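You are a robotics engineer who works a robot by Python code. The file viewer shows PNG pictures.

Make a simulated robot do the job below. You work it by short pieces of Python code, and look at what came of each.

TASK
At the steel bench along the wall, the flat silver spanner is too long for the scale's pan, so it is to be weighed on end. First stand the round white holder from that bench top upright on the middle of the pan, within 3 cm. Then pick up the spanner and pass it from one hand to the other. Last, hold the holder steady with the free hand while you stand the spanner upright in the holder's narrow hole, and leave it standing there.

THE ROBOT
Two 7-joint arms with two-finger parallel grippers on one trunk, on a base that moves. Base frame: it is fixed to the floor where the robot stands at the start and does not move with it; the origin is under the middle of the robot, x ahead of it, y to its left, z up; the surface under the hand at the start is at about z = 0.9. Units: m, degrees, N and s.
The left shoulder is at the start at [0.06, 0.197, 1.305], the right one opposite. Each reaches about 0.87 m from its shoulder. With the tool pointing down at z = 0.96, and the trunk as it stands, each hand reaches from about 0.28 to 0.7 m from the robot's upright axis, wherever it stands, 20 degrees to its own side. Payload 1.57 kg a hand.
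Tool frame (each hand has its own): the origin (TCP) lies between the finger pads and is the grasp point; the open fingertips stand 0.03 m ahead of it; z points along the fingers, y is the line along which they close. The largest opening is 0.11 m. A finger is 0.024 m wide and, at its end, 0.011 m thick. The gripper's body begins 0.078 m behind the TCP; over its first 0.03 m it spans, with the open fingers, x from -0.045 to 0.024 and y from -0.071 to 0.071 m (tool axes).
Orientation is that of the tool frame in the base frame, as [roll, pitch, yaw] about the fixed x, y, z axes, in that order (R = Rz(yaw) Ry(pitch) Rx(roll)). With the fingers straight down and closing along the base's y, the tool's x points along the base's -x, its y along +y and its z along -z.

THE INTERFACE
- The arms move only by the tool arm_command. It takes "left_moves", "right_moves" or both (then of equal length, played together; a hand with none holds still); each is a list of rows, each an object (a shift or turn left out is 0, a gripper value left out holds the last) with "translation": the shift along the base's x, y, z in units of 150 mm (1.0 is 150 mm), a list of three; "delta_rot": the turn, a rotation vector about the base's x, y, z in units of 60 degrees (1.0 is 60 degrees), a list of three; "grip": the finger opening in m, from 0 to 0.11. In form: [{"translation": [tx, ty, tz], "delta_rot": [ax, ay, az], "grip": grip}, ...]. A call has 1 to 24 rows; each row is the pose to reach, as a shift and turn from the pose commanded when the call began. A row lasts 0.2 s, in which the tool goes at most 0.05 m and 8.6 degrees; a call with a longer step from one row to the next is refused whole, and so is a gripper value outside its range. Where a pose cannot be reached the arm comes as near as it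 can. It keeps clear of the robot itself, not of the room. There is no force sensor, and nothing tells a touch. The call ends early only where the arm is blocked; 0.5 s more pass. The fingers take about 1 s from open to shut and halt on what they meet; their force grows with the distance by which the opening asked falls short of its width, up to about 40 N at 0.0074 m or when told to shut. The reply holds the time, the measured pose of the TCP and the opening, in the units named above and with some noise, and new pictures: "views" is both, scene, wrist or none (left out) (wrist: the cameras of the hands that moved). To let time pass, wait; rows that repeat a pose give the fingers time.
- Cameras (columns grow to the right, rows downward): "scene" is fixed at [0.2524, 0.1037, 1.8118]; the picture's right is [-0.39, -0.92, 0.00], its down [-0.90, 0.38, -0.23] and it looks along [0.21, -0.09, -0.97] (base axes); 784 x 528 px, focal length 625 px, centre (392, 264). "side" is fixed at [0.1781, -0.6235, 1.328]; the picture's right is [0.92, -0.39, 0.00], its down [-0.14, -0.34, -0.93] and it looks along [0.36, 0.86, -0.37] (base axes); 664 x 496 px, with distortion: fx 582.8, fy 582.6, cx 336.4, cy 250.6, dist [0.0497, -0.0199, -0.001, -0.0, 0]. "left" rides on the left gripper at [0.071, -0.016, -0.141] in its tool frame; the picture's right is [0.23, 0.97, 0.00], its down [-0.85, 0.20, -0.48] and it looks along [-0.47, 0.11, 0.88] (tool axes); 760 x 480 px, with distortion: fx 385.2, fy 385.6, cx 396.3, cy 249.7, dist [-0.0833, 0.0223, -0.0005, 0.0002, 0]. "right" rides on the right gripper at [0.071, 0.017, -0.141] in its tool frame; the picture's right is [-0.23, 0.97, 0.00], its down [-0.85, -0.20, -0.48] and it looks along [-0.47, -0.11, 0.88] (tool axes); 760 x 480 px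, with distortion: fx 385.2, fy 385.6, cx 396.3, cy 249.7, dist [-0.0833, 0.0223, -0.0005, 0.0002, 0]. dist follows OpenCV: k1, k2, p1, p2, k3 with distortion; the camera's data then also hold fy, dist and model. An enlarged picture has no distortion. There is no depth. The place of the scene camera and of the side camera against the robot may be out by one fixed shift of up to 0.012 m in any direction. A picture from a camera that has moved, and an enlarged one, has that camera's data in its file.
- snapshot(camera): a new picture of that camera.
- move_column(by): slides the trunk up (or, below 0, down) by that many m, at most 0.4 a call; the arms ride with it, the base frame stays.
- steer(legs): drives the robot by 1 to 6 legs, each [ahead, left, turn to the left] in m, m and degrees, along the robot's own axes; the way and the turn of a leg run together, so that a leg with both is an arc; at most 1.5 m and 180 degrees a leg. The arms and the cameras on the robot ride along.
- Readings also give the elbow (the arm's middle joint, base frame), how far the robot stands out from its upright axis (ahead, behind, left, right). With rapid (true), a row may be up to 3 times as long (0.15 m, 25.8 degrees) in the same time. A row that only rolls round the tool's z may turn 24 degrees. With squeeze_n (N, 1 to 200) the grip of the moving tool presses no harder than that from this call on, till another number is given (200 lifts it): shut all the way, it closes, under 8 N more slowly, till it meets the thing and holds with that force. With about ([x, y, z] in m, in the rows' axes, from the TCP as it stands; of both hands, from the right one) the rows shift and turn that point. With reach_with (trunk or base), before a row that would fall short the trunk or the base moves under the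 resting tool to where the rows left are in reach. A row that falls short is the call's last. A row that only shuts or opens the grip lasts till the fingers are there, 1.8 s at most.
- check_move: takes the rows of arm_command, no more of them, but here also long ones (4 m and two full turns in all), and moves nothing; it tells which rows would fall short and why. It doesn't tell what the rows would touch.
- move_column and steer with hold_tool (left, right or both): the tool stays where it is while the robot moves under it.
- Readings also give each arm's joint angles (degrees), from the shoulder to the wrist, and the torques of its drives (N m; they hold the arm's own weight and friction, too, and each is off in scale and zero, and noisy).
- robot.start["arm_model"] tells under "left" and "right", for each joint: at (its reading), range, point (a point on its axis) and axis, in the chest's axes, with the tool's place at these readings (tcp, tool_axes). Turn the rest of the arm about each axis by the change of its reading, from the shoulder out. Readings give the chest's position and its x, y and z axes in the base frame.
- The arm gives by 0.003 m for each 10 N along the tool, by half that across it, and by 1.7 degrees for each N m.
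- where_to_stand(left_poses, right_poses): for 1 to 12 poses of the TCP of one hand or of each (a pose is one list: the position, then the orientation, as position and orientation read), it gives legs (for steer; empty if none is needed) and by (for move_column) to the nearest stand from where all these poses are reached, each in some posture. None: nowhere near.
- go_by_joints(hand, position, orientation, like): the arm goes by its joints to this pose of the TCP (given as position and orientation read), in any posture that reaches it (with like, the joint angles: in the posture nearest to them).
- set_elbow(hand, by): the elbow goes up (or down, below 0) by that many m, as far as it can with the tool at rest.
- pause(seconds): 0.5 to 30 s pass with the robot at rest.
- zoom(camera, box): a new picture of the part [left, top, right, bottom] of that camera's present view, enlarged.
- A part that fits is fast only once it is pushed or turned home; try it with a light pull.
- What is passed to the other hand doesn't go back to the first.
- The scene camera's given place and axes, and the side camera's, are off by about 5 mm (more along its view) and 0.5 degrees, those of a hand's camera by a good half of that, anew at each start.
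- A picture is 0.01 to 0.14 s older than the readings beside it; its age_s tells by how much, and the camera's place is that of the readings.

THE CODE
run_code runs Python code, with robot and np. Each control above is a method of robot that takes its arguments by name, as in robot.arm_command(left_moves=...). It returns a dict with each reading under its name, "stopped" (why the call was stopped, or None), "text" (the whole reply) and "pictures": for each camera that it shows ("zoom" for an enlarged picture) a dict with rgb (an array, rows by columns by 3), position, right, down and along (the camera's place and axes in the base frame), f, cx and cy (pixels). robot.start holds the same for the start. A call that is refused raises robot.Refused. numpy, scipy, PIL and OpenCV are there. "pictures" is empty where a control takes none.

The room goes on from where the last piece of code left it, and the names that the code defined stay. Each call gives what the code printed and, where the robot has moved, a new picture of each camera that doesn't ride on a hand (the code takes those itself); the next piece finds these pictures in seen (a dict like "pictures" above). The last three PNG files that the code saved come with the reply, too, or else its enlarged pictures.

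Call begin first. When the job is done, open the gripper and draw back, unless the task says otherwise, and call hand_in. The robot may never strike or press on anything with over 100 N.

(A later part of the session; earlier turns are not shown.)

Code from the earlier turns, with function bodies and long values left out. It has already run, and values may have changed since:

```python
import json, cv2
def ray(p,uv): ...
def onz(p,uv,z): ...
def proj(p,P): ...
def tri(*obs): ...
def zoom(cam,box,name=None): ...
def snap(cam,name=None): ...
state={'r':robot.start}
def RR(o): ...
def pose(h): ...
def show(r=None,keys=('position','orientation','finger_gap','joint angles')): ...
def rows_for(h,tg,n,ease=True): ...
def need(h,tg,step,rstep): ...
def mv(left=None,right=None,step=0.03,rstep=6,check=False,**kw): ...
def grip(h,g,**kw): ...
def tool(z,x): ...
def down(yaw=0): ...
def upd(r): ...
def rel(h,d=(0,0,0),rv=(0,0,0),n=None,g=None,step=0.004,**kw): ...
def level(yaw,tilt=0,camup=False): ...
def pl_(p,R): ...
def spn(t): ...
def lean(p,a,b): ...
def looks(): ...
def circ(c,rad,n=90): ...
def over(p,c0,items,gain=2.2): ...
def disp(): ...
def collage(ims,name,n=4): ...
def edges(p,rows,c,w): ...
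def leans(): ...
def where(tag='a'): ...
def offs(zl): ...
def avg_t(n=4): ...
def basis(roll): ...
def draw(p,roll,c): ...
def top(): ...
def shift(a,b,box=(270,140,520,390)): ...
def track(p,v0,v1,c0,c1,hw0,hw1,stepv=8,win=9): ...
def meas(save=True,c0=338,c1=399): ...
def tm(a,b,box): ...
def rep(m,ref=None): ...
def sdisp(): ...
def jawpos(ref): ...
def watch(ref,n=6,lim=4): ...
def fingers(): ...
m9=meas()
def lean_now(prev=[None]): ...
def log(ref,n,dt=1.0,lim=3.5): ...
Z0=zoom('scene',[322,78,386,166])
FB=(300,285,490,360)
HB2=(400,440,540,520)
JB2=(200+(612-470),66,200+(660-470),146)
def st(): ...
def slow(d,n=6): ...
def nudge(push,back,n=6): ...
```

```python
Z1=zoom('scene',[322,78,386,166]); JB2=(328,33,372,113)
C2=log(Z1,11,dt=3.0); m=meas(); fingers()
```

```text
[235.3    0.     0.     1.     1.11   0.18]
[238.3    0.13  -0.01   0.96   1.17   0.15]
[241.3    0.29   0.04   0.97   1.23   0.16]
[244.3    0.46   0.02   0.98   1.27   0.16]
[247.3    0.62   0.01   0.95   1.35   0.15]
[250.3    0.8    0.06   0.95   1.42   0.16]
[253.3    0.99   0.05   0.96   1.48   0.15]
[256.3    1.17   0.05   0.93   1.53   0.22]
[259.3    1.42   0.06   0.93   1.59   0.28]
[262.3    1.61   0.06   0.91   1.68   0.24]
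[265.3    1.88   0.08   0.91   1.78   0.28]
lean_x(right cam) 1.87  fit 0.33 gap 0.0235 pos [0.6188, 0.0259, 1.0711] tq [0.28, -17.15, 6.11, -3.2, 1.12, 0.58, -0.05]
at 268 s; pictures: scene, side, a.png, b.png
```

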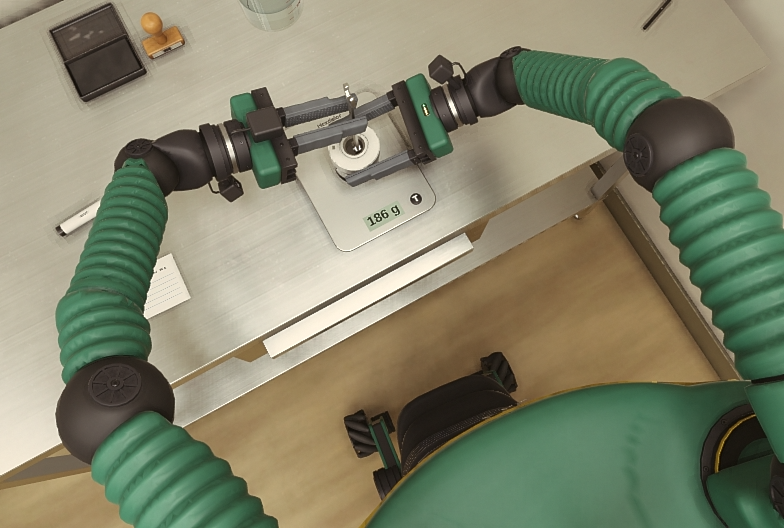

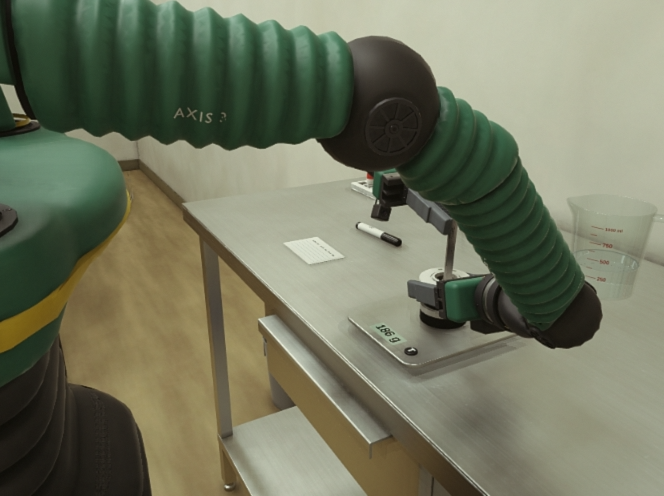

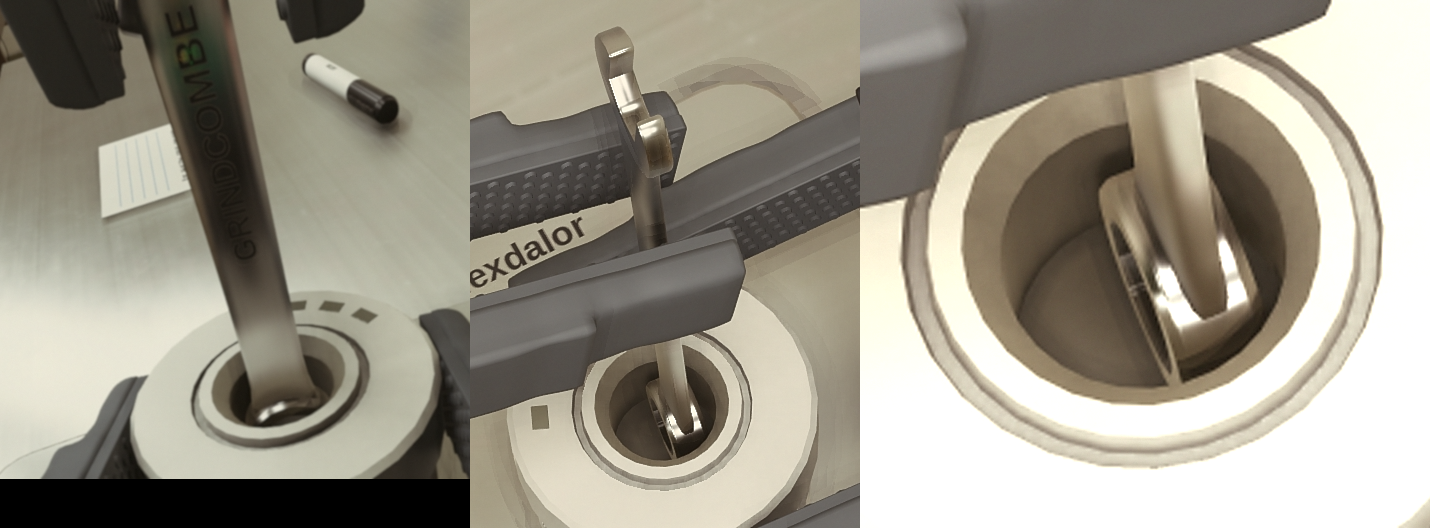

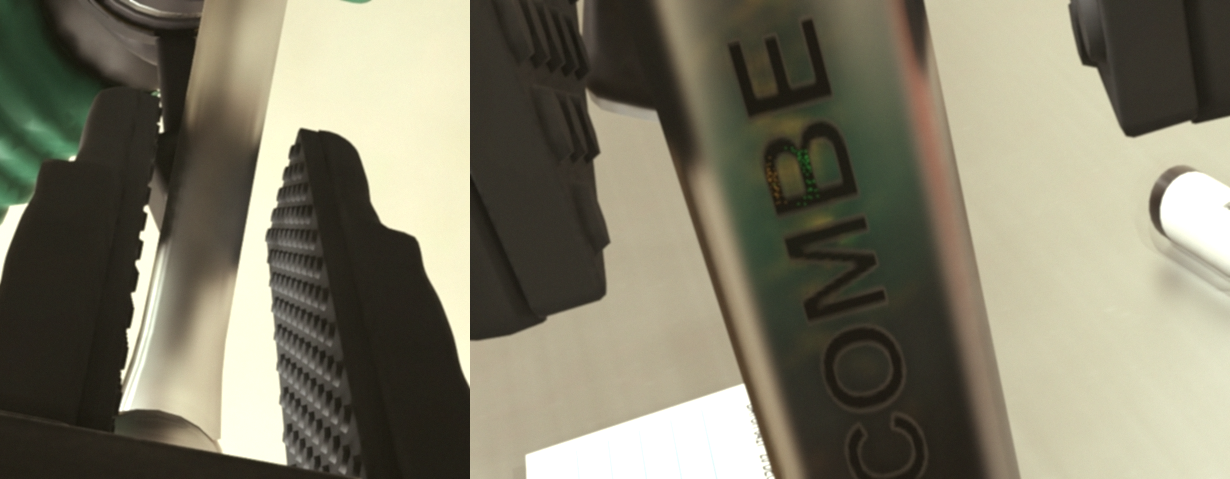

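```python
JB2=(200+(612-470),66,200+(660-470),146)
def st():
    z=zoom('scene',[322,78,386,166]); res=[]
    for box,zz in ((JB2,1.125),(FB,1.07),(HB2,0.985)):
        s,q=tm(Z0,z,box); c=np.array([(box[0]+box[2])/2,(box[1]+box[3])/2]); res.append(1000*(onz(z,c+s,zz)-onz(Z0,c,zz))[:2])
        if box is JB2: qj=q
    lx,sc=lean_now()
    near=-1.95+np.degrees((res[1][0]-res[2][0])/109); far=near+np.degrees((state['r']['left_finger_gap']-0.0139)/0.109)
    print('t %.1f lean %.2f (fit %.2f) pads %.2f..%.2f | jaw %s q %.2f finger %s holder %s'%(state['r']['time'],lx,sc,near,far,np.round(res[0],2),qj,np.round(res[1],2),np.round(res[2],2)))
    return dict(lx=lx,near=near,far=far,jaw=res[0],q=qj,t=state['r']['time'])
def step(dx,n=6,wait=0.7):
    slow((dx,0,0),n=n); upd(robot.pause(seconds=wait)); s=st()
    if abs(s['jaw'][1])>4 and s['q']>0.6: grip('left',0.0); raise RuntimeError('tipping sideways, regripped')
    return s
st(); s=step(-0.003,n=4,wait=0.5); r=grip('left',0.0195); upd(robot.pause(seconds=0.5)); s=st()
for k in range(10):
    s=step(-0.0008)
    if s['lx']<0.0: break
upd(robot.pause(seconds=2)); st(); m=meas(); o=rep(m); print('   rel',o[1][0]-o[2][0]); fingers()
```

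```text
t 268.3 lean 1.87 (fit 0.33) pads 0.30..5.35 | jaw [11.11  0.05] q 0.68 finger [ 4.29 -0.59] holder [0.   0.01]
t 269.9 lean 1.93 (fit 0.29) pads -1.36..3.69 | jaw [11.26  0.05] q 0.68 finger [1.13 0.08] holder [0.01 0.01]
t 270.7 lean 1.76 (fit 0.23) pads -0.52..2.32 | jaw [10.77 -0.01] q 0.69 finger [2.73 0.33] holder [0.   0.01]
t 272.7 lean 1.52 (fit 0.15) pads -0.97..1.87 | jaw [ 9.94 -0.08] q 0.68 finger [ 1.86 -0.31] holder [-0.    0.01]
t 274.7 lean 1.25 (fit 0.17) pads -1.18..1.66 | jaw [ 9.13 -0.03] q 0.69 finger [ 1.46 -0.06] holder [0.   0.01]
t 276.7 lean 0.78 (fit 0.22) pads -1.64..1.20 | jaw [ 7.67 -0.02] q 0.71 finger [ 0.6  -0.74] holder [-0.    0.01]
t 278.7 lean -1.86 (fit 0.20) pads -2.12..0.72 | jaw [-0.2   0.09] q 0.88 finger [-0.33 -0.15] holder [-0.    0.01]
t 280.7 lean -1.86 (fit 0.20) pads -2.12..0.72 | jaw [-0.2  0.1] q 0.88 finger [-0.33 -0.15] holder [-0.    0.01]
lean_x(right cam) -1.87  fit 0.20 gap 0.0193 pos [0.6132, 0.0273, 1.0715] tq [0.09, -17.14, 6.42, -2.68, 1.13, 0.64, -0.02]
  jaw (array([-6.25,  0.18]), 0.81) ring (array([-1.27,  0.42]), 0.95) holder (array([-0.27, -0.19]), 1.0)
   rel [-1.    0.61]
at 281 s; pictures: scene, side, a.png, b.png
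```

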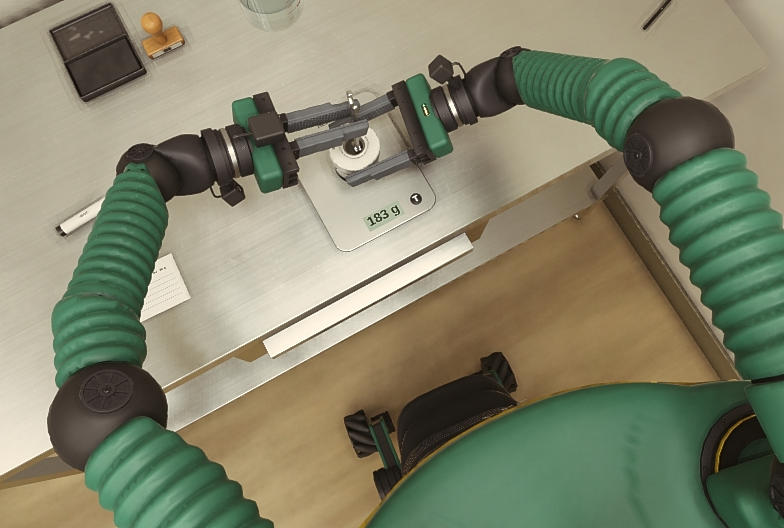

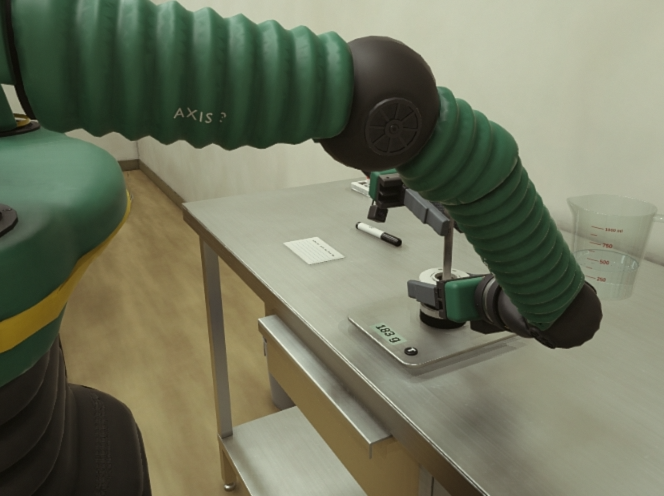

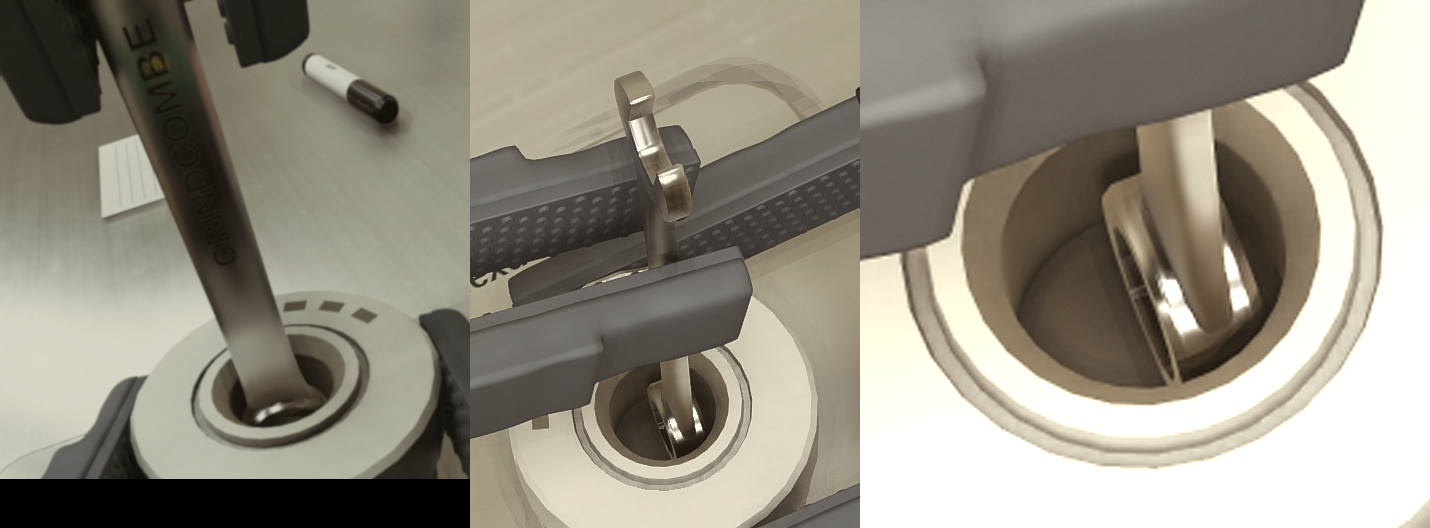

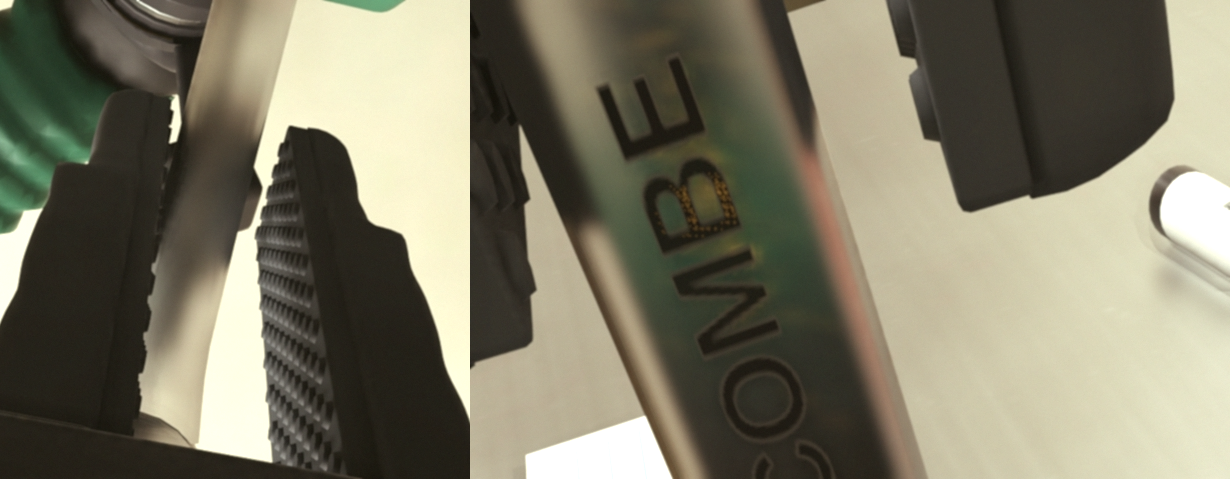

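```python
r=rel('left',(-0.0004,0,0),(0,-1.2,0),n=6,about=(pose('left')[1].apply([0,0,0.0215])).tolist()); upd(robot.pause(seconds=0.5)); st()
r=grip('left',0.0,squeeze_n=25); upd(robot.pause(seconds=0.5)); m=meas(); o=rep(m); print('   rel',o[1][0]-o[2][0])
r=rel('left',(0.0003,-0.001,0),n=3); upd(robot.pause(seconds=0.5)); m=meas(); o=rep(m); print('   rel',o[1][0]-o[2][0])
```

```text
t 282.8 lean -2.39 (fit 0.22) pads -2.53..0.31 | jaw [-1.72  0.29] q 0.87 finger [-1.11 -0.22] holder [-0.01  0.01]
lean_x(right cam) -1.23  fit 0.13 gap 0.0139 pos [0.6123, 0.0267, 1.071] tq [0.47, -17.57, 6.45, -2.58, 1.28, 0.72, -0.07]
  jaw (array([-4.34,  0.25]), 0.9) ring (array([-1.18,  0.95]), 0.97) holder (array([-0.25, -0.21]), 1.0)
   rel [-0.93  1.16]
lean_x(right cam) -1.25  fit 0.15 gap 0.0139 pos [0.6117, 0.0251, 1.0712] tq [0.08, -17.09, 6.39, -2.57, 1.31, 0.75, 0.06]
  jaw (array([-4.28, -0.64]), 0.9) ring (array([-1.06,  0.21]), 0.97) holder (array([-0.25, -0.22]), 1.0)
   rel [-0.81  0.43]
at 285 s; pictures: scene, side, a.png
```

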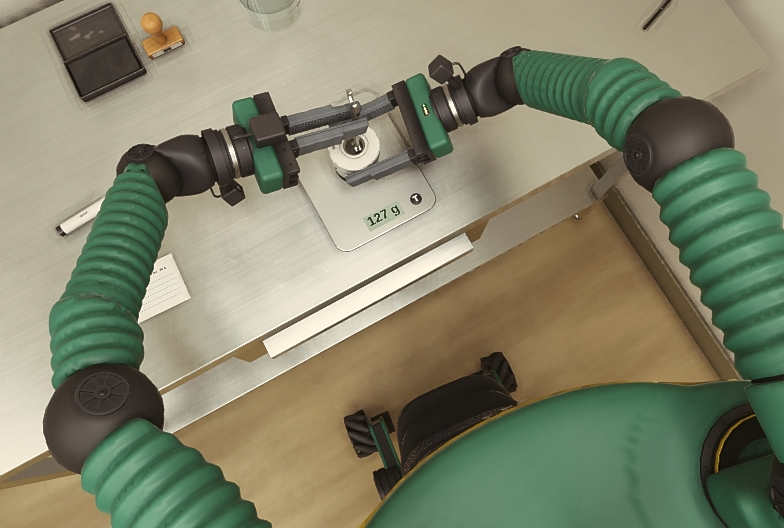

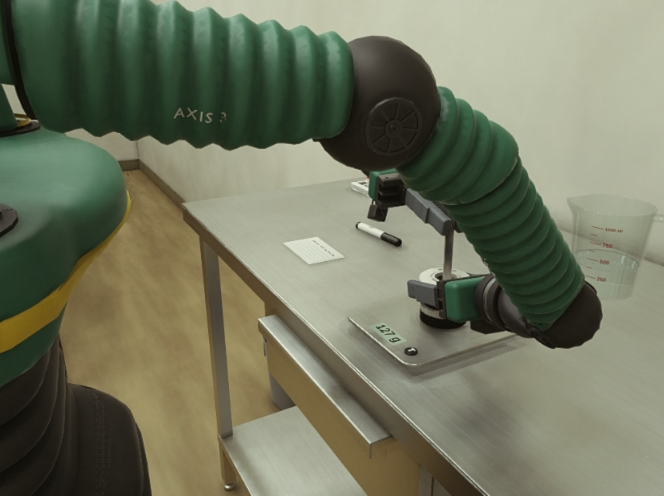

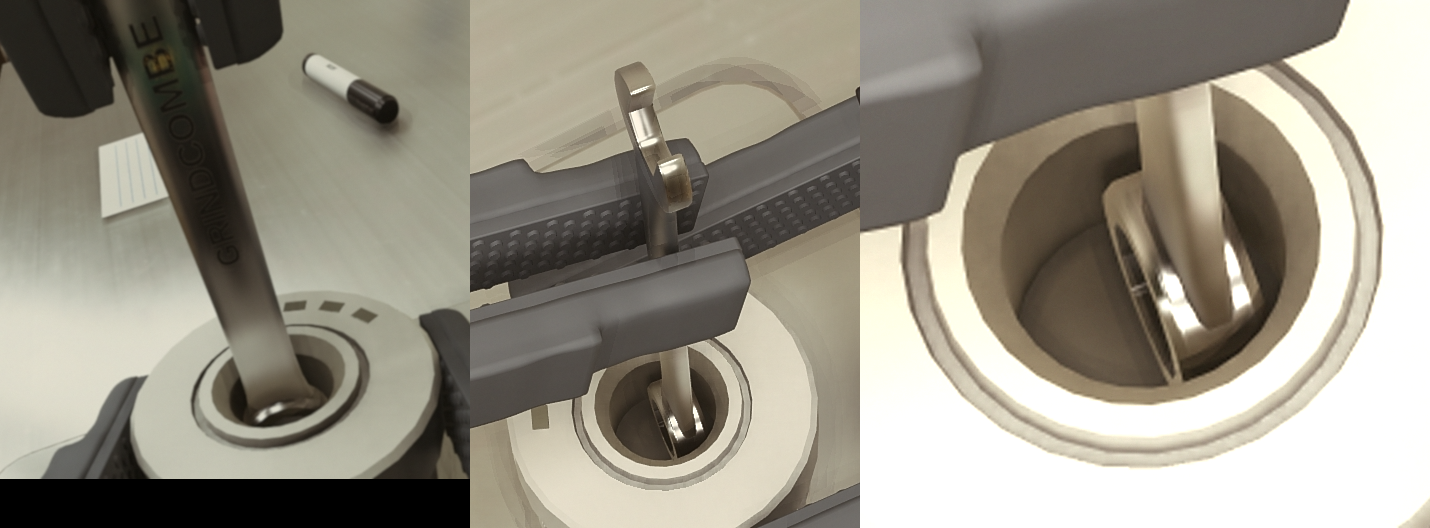

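```python
r=rel('left',(0.0002,-0.0006,0),n=2); upd(robot.pause(seconds=0.5)); m=meas(); o=rep(m); print('   rel',o[1][0]-o[2][0])
r=rel('left',(0.0,0,-0.0006),n=2); upd(robot.pause(seconds=0.5)); m=meas(); o=rep(m); print('   rel',o[1][0]-o[2][0])
```

```text
lean_x(right cam) -1.06  fit 0.14 gap 0.0139 pos [0.6124, 0.0246, 1.0719] tq [0.15, -16.93, 6.9, -2.06, 1.39, 0.71, 0.0]
  jaw (array([-3.25, -1.94]), 0.92) ring (array([-0.68, -0.22]), 0.97) holder (array([-0.17, -0.39]), 1.0)
   rel [-0.51  0.17]
lean_x(right cam) -1.09  fit 0.12 gap 0.0139 pos [0.6123, 0.025, 1.0717] tq [-0.08, -15.9, 5.23, -2.72, 0.59, 0.24, -0.05]
  jaw (array([-3.57, -1.35]), 0.91) ring (array([-0.87, -0.12]), 0.97) holder (array([-0.27, -0.34]), 1.0)
   rel [-0.6   0.22]
at 288 s; pictures: scene, side, a.png
```

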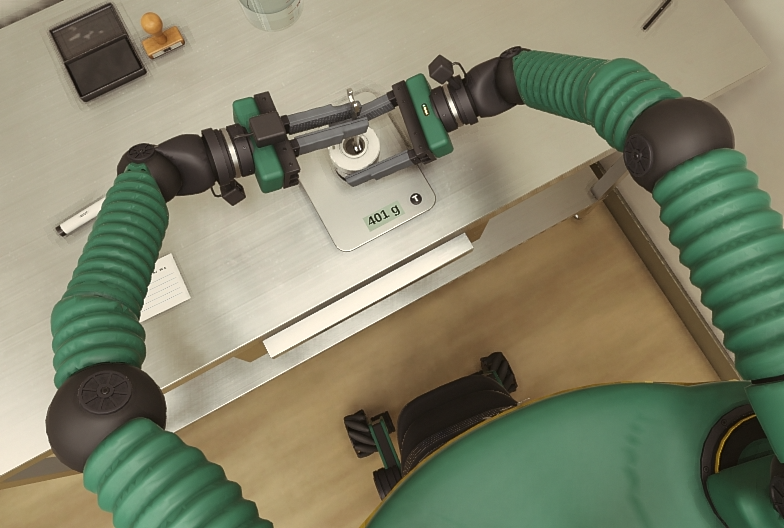

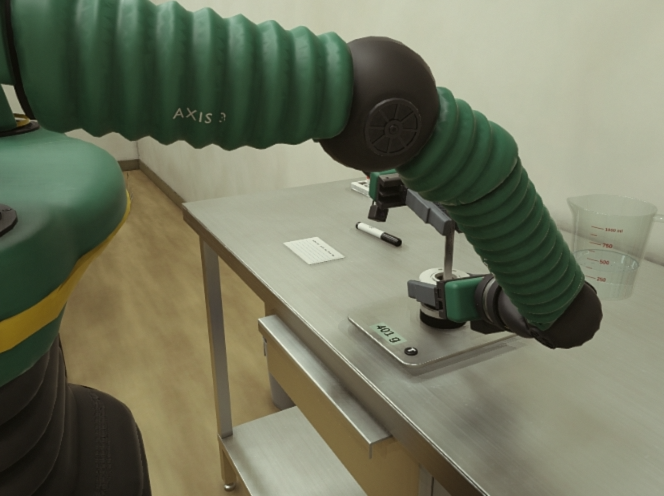

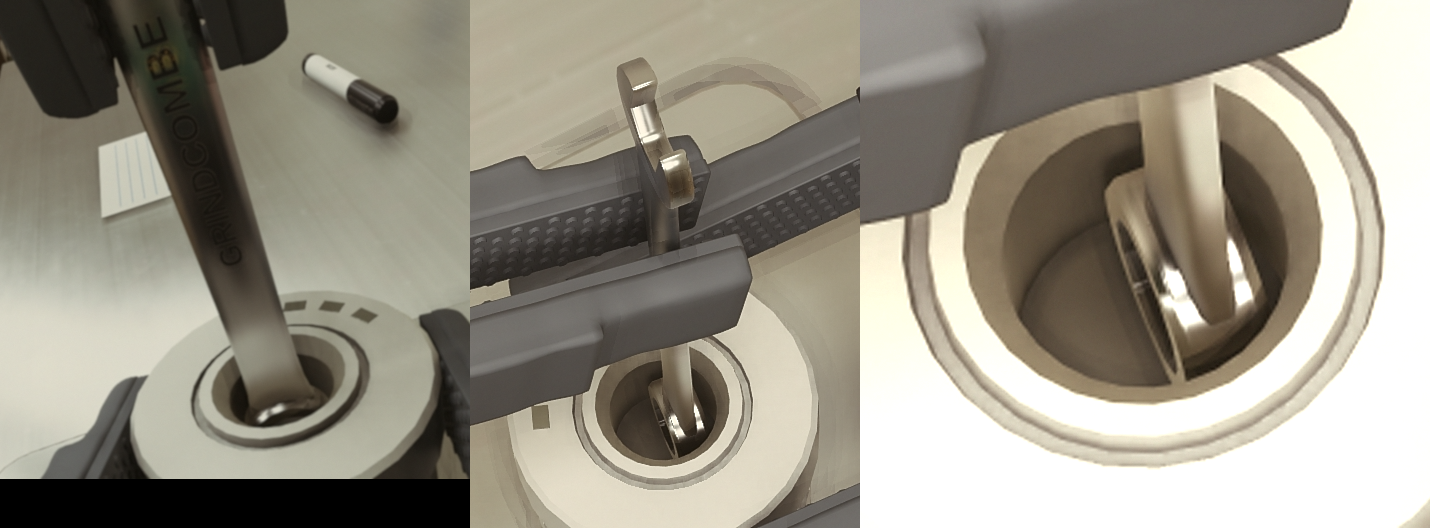

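```python
r=grip('left',0.0185); upd(robot.pause(seconds=0.7)); s=st(); m=meas(False); o=rep(m); print('   rel',o[1][0]-o[2][0])
for k in range(25):
    lead=max(s['near']+0.15,min(s['lx'],s['near']+0.3))
    togo=np.radians(0.45-lead)*0.109
    dx=float(np.clip(0.5*togo,0.0002,0.0012))
    s=step(dx,n=6)
    if s['lx']>0.42: break
m=meas(); o=rep(m); print('   rel',o[1][0]-o[2][0]); fingers()
```

```text
t 289.6 lean -2.01 (fit 0.21) pads -2.03..0.44 | jaw [-0.35 -0.06] q 0.86 finger [-0.23 -1.72] holder [-0.07 -0.04]
lean_x(right cam) -2.01  fit 0.21 gap 0.0186 pos [0.6123, 0.0256, 1.0705] tq [0.37, -16.61, 6.19, -2.52, 1.07, 0.73, -0.05]
  jaw (array([-6.42,  0.03]), 0.8) ring (array([-1.03,  0.3 ]), 0.96) holder (array([-0.3 , -0.29]), 1.0)
   rel [-0.73  0.59]
t 291.7 lean -1.45 (fit 0.13) pads -1.46..1.01 | jaw [ 1.22 -0.04] q 0.85 finger [ 0.88 -1.85] holder [-0.06 -0.03]
t 293.7 lean -0.84 (fit 0.16) pads -0.63..1.84 | jaw [ 3.07 -0.09] q 0.79 finger [ 2.45 -1.47] holder [-0.05 -0.02]
t 295.7 lean -0.51 (fit 0.19) pads -0.49..1.99 | jaw [ 3.91 -0.09] q 0.77 finger [ 2.75 -1.62] holder [-0.04 -0.01]
t 297.7 lean -0.33 (fit 0.18) pads -0.13..2.34 | jaw [ 4.67 -0.12] q 0.76 finger [ 3.43 -1.88] holder [-0.03 -0.01]
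t 299.7 lean 0.08 (fit 0.17) pads 0.15..2.62 | jaw [ 5.88 -0.13] q 0.73 finger [ 3.96 -1.89] holder [-0.03 -0.01]
t 301.8 lean 0.34 (fit 0.22) pads 0.41..2.88 | jaw [ 6.7  -0.14] q 0.72 finger [ 4.47 -2.04] holder [-0.02 -0.  ]
t 303.7 lean 0.38 (fit 0.23) pads 0.42..2.89 | jaw [ 6.83 -0.15] q 0.72 finger [ 4.48 -2.02] holder [-0.02 -0.  ]
t 306.0 lean 0.44 (fit 0.22) pads 0.38..2.85 | jaw [ 6.95 -0.15] q 0.71 finger [ 4.41 -2.03] holder [-0.02  0.  ]
lean_x(right cam) 0.44  fit 0.20 gap 0.0186 pos [0.6172, 0.0243, 1.0706] tq [0.22, -17.07, 6.12, -2.67, 1.11, 0.61, -0.02]
  jaw (array([ 0.8 , -0.06]), 0.87) ring (array([-0.51,  0.38]), 0.99) holder (array([-0.32, -0.21]), 1.0)
   rel [-0.19  0.59]
at 306 s; pictures: scene, side, a.png, b.png
```

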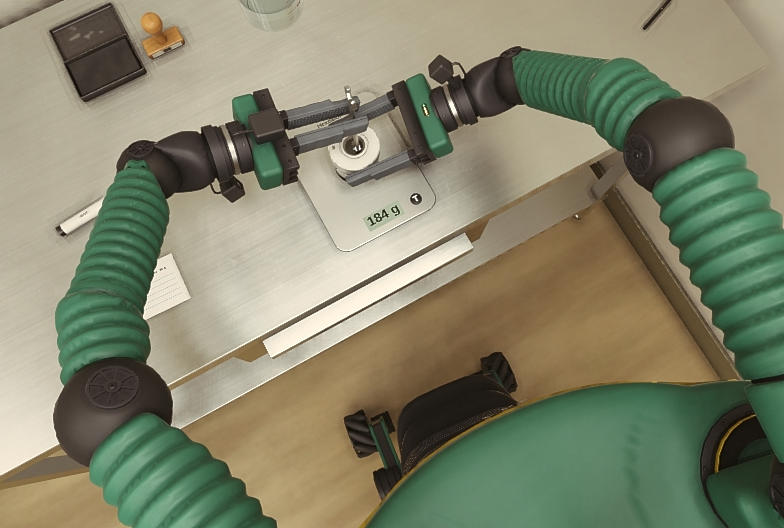

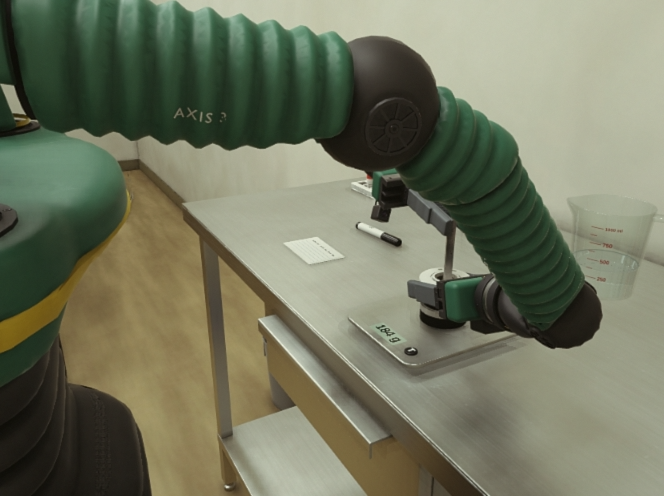

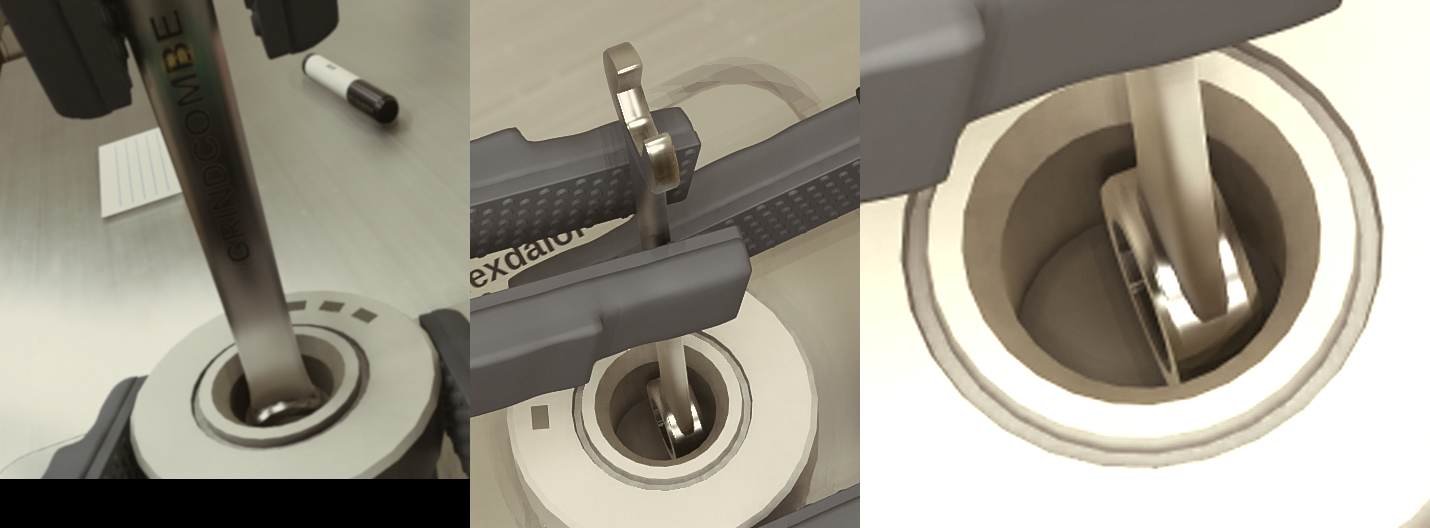

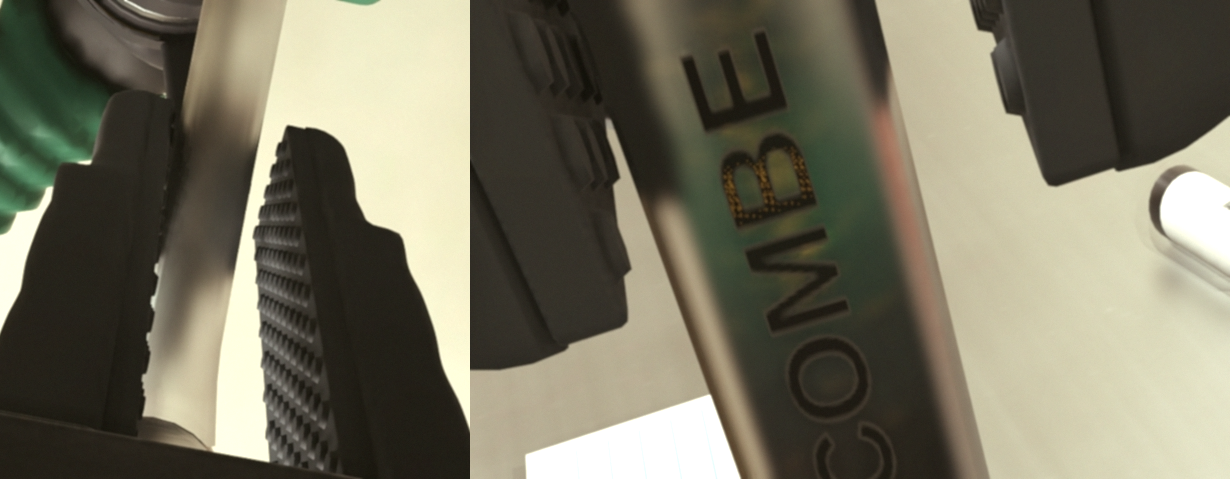

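```python
s=step(-0.0012,n=6); upd(robot.pause(seconds=2)); s=st()
```

```text
t 308.0 lean 0.51 (fit 0.22) pads -0.42..2.05 | jaw [ 7.21 -0.13] q 0.71 finger [ 2.9  -1.23] holder [-0.01  0.  ]
t 310.0 lean 0.60 (fit 0.20) pads -0.40..2.07 | jaw [ 7.43 -0.13] q 0.70 finger [ 2.94 -1.23] holder [-0.01  0.01]
at 310 s; pictures: scene, side, 713_zoom.png, 715_zoom.png, 716_zoom.png
```

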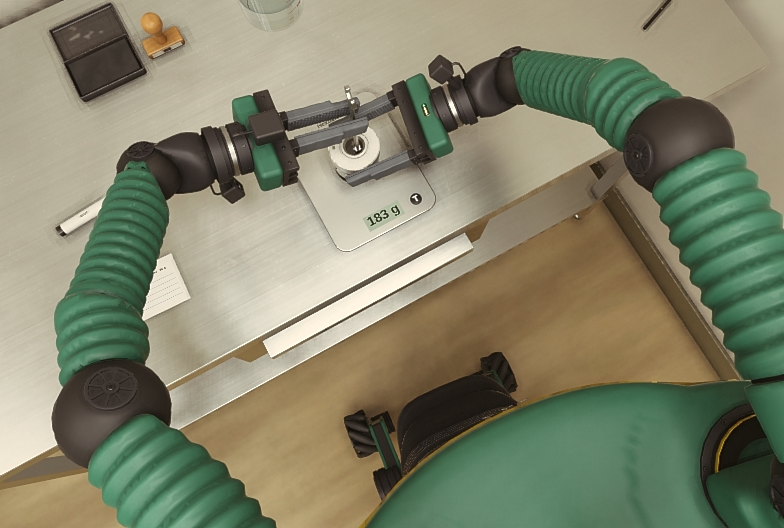

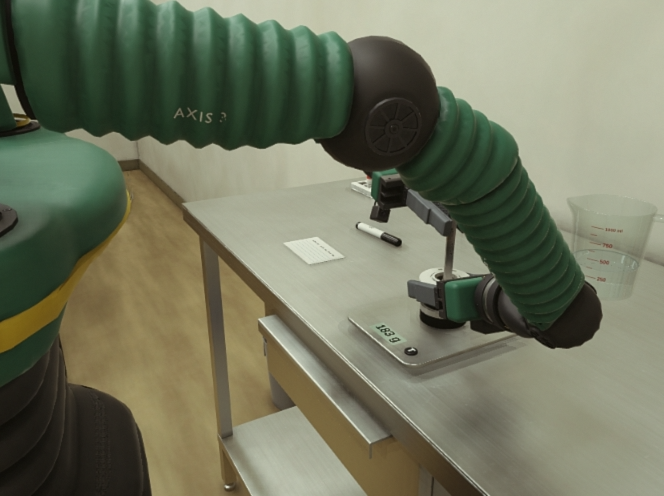

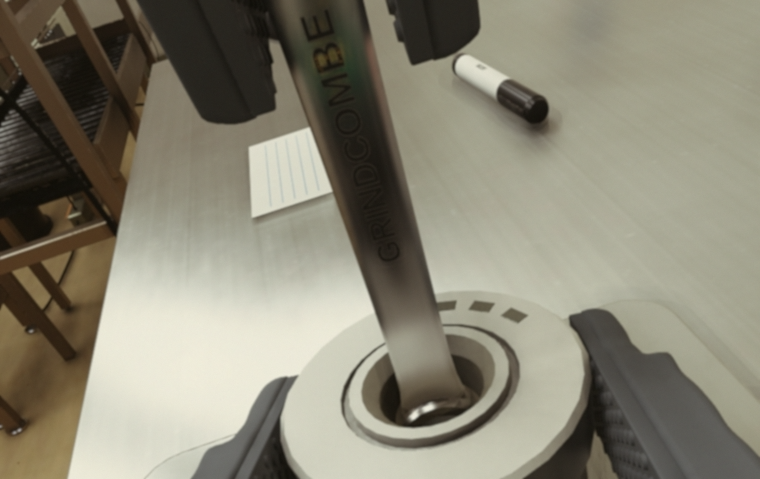

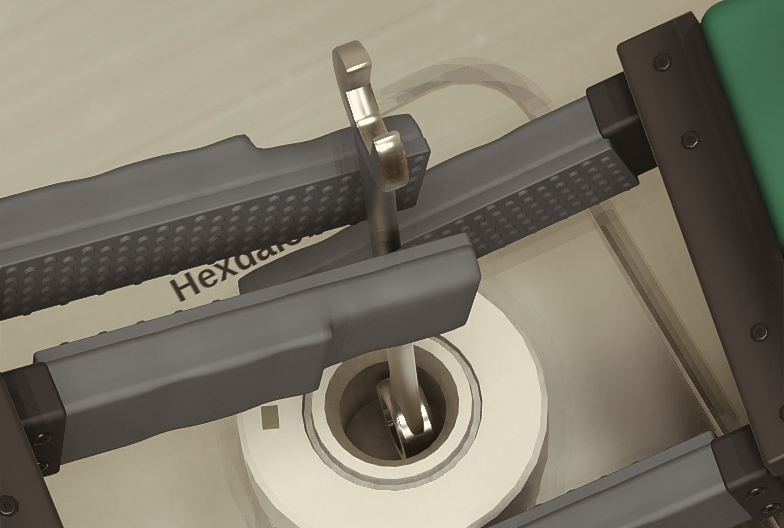

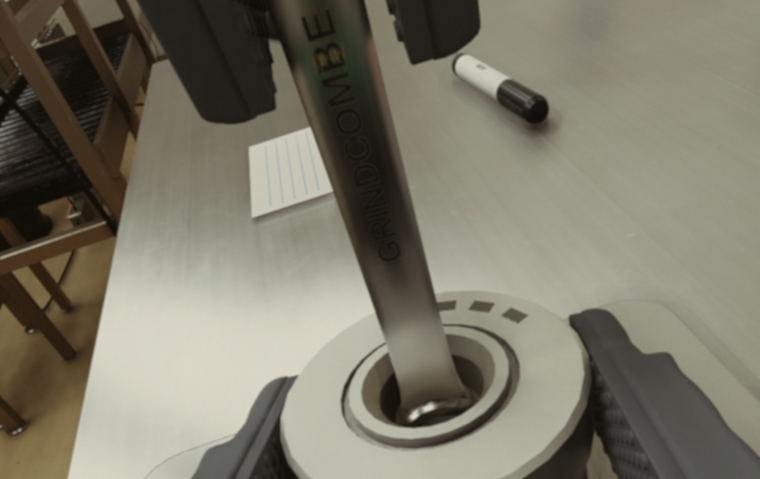

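```python
for i in range(7):
    upd(robot.pause(seconds=2.5)); s=st()
m=meas(); o=rep(m); print('   rel',o[1][0]-o[2][0])
```

```text
t 312.5 lean 0.71 (fit 0.20) pads -0.41..2.06 | jaw [ 7.82 -0.13] q 0.71 finger [ 2.93 -1.23] holder [-0.    0.01]
t 315.0 lean 0.74 (fit 0.20) pads -0.40..2.07 | jaw [ 7.85 -0.11] q 0.71 finger [ 2.94 -1.23] holder [-0.    0.01]
t 317.5 lean 0.76 (fit 0.21) pads -0.42..2.06 | jaw [ 7.91 -0.12] q 0.70 finger [ 2.92 -1.23] holder [-0.    0.01]
t 320.0 lean 0.80 (fit 0.18) pads -0.41..2.06 | jaw [ 8.03 -0.12] q 0.70 finger [ 2.92 -1.23] holder [0.   0.01]
t 322.5 lean 0.83 (fit 0.19) pads -0.43..2.04 | jaw [ 8.13 -0.11] q 0.70 finger [ 2.9  -1.23] holder [0.   0.01]
t 325.0 lean 0.86 (fit 0.17) pads -0.41..2.06 | jaw [ 8.21 -0.11] q 0.69 finger [ 2.94 -1.22] holder [0.   0.01]
t 327.5 lean 0.90 (fit 0.18) pads -0.42..2.05 | jaw [ 8.31 -0.11] q 0.70 finger [ 2.92 -1.23] holder [0.01 0.01]
lean_x(right cam) 0.90  fit 0.20 gap 0.0186 pos [0.6168, 0.0243, 1.0703] tq [-0.25, -16.96, 6.18, -2.73, 1.13, 0.64, -0.01]
  jaw (array([ 2.08, -0.04]), 0.92) ring (array([-0.55,  0.44]), 0.99) holder (array([-0.27, -0.2 ]), 1.0)
   rel [-0.28  0.64]
at 328 s; pictures: scene, side, a.png
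```

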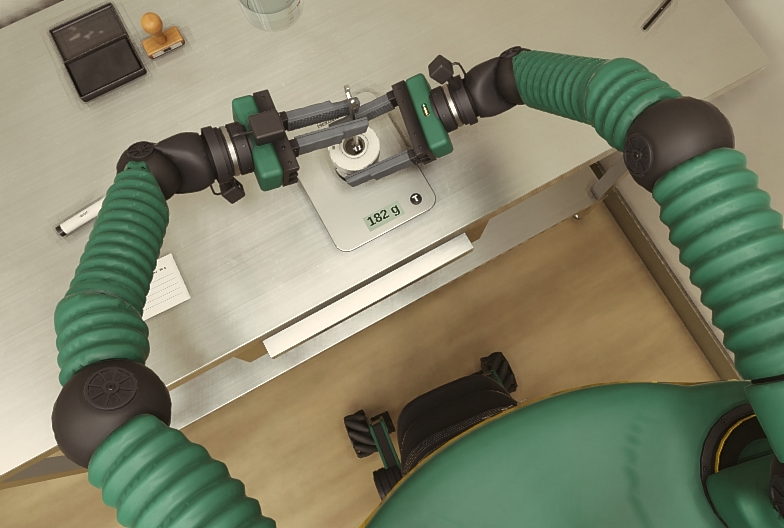

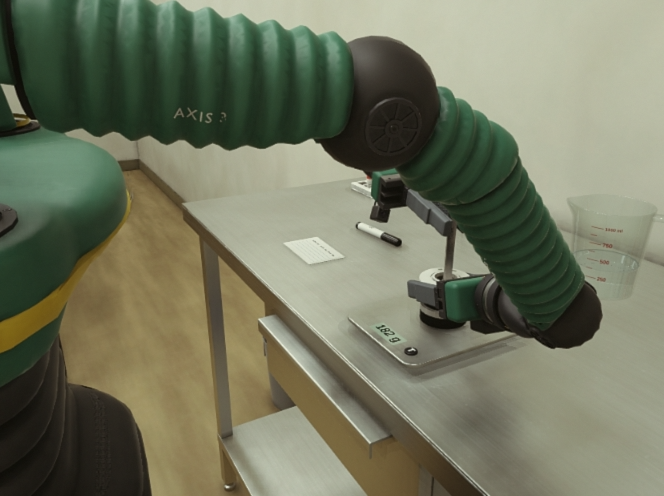

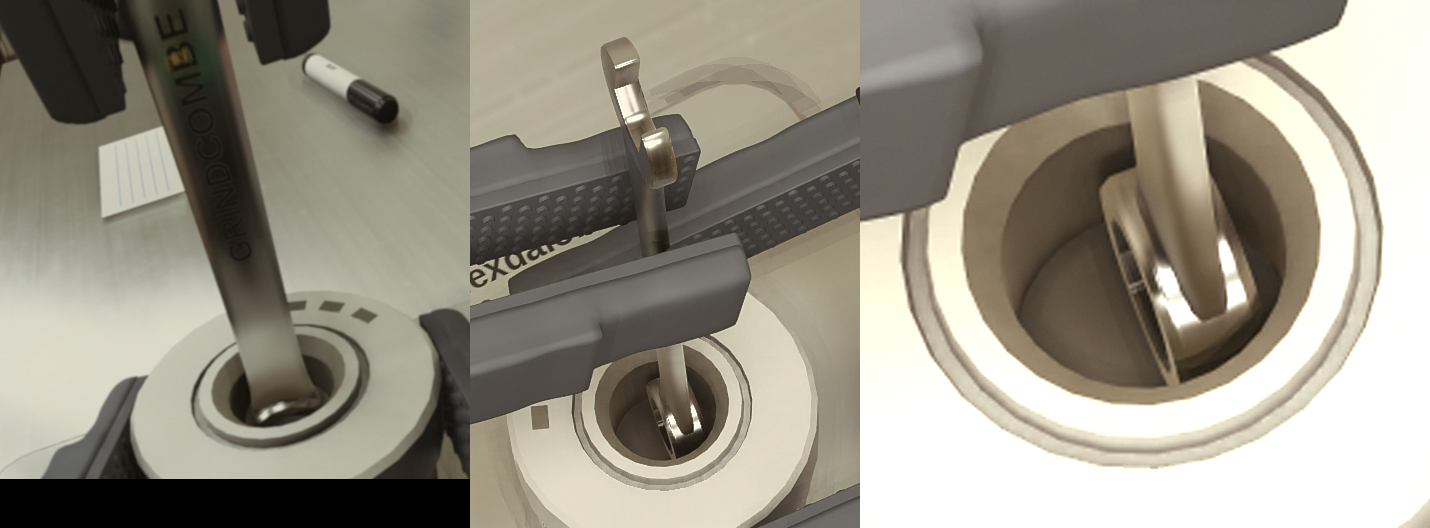

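```python
Z2=zoom('scene',[322,78,386,166]); JB2=(328,35,372,115); HB3=(300,440,470,500)
def chk(tag=''):
    z=zoom('scene',[322,78,386,166]); out=[]
    for box,zz in ((JB2,1.125),(HB3,0.985)):
        s,q=tm(Z2,z,box); c=np.array([(box[0]+box[2])/2,(box[1]+box[3])/2]); out.append((1000*(onz(z,c+s,zz)-onz(Z2,c,zz))[:2],q))
    print(tag,'t',state['r']['time'],'jaw',np.round(out[0][0],2),round(out[0][1],2),'holder',np.round(out[1][0],2),round(out[1][1],2)); return out
r=grip('right',0.11,squeeze_n=200); o=chk('opened')
for i in range(3):
    if abs(o[0][0][1])>4: grip('left',0.0); print('regrip'); break
    upd(robot.pause(seconds=1.0)); o=chk()
m=meas(); fingers()
```

```text
opened t 328.3 jaw [ 0.19 -0.04] 0.99 holder [ 0.03 -0.02] 1.0
 t 329.3 jaw [ 0.19 -0.04] 0.99 holder [ 0.03 -0.02] 1.0
 t 330.3 jaw [ 0.19 -0.04] 0.99 holder [ 0.03 -0.02] 1.0
 t 331.3 jaw [ 0.19 -0.04] 0.99 holder [ 0.03 -0.02] 1.0
lean_x(right cam) 1.02  fit 0.19 gap 0.0186 pos [0.6167, 0.0244, 1.0703] tq [-0.2, -17.12, 6.47, -2.98, 1.14, 0.64, -0.03]
at 331 s; pictures: scene, side, a.png, b.png
```

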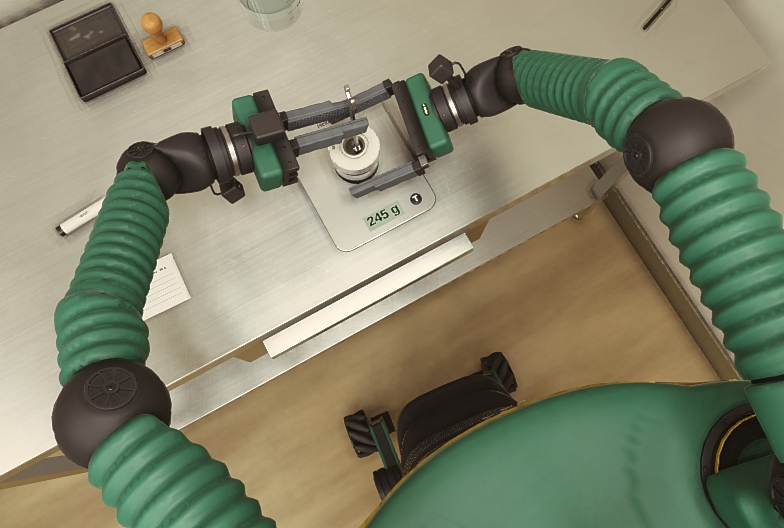

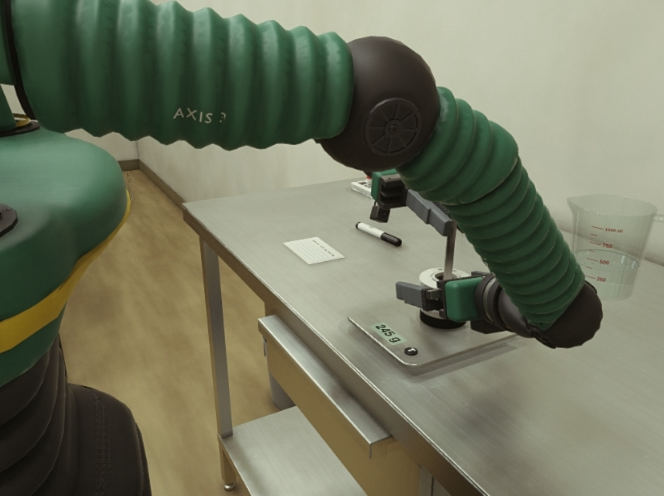

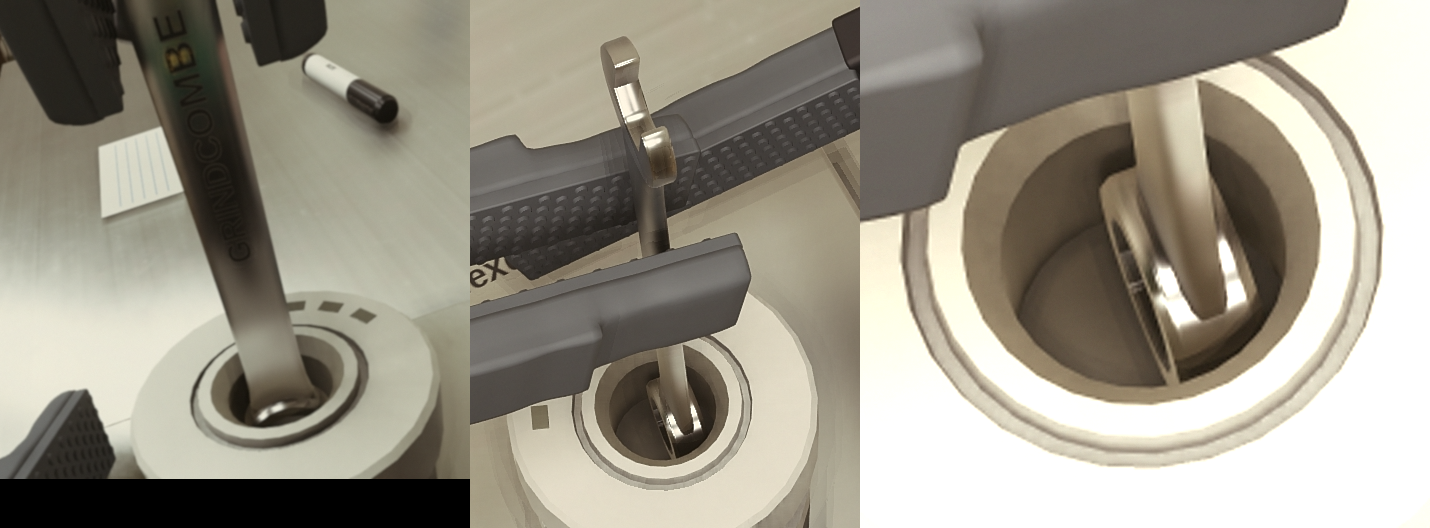

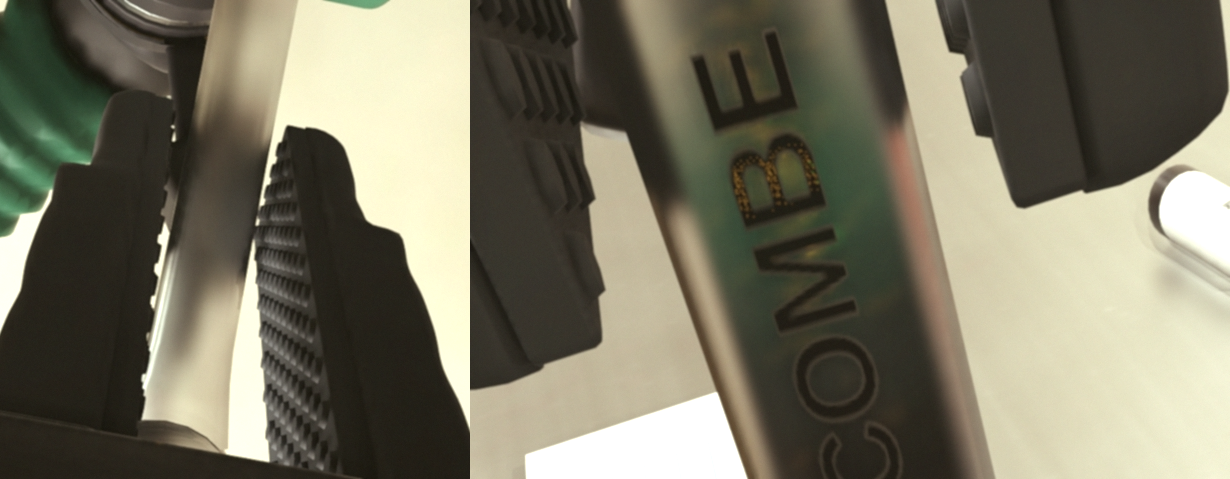

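```python
for i in range(3):
    upd(robot.pause(seconds=4.0)); o=chk()
r=grip('left',0.0225); upd(robot.pause(seconds=1.0)); o=chk('left +2mm a side')
upd(robot.pause(seconds=3.0)); o=chk()
m=meas(); fingers()
```

```text
t 335.3 jaw [ 0.19 -0.04] 0.99 holder [ 0.03 -0.02] 1.0
 t 339.3 jaw [ 0.19 -0.04] 0.99 holder [ 0.03 -0.02] 1.0
 t 343.3 jaw [ 0.19 -0.04] 0.99 holder [ 0.03 -0.02] 1.0
left +2mm a side t 344.9 jaw [ 0.19 -0.04] 0.99 holder [ 0.03 -0.02] 1.0
 t 347.9 jaw [ 0.19 -0.04] 0.99 holder [ 0.03 -0.02] 1.0
lean_x(right cam) 1.01  fit 0.19 gap 0.0225 pos [0.617, 0.0243, 1.0705] tq [-0.13, -16.79, 6.18, -2.67, 1.09, 0.6, 0.02]
at 348 s; pictures: scene, side, a.png, b.png
```

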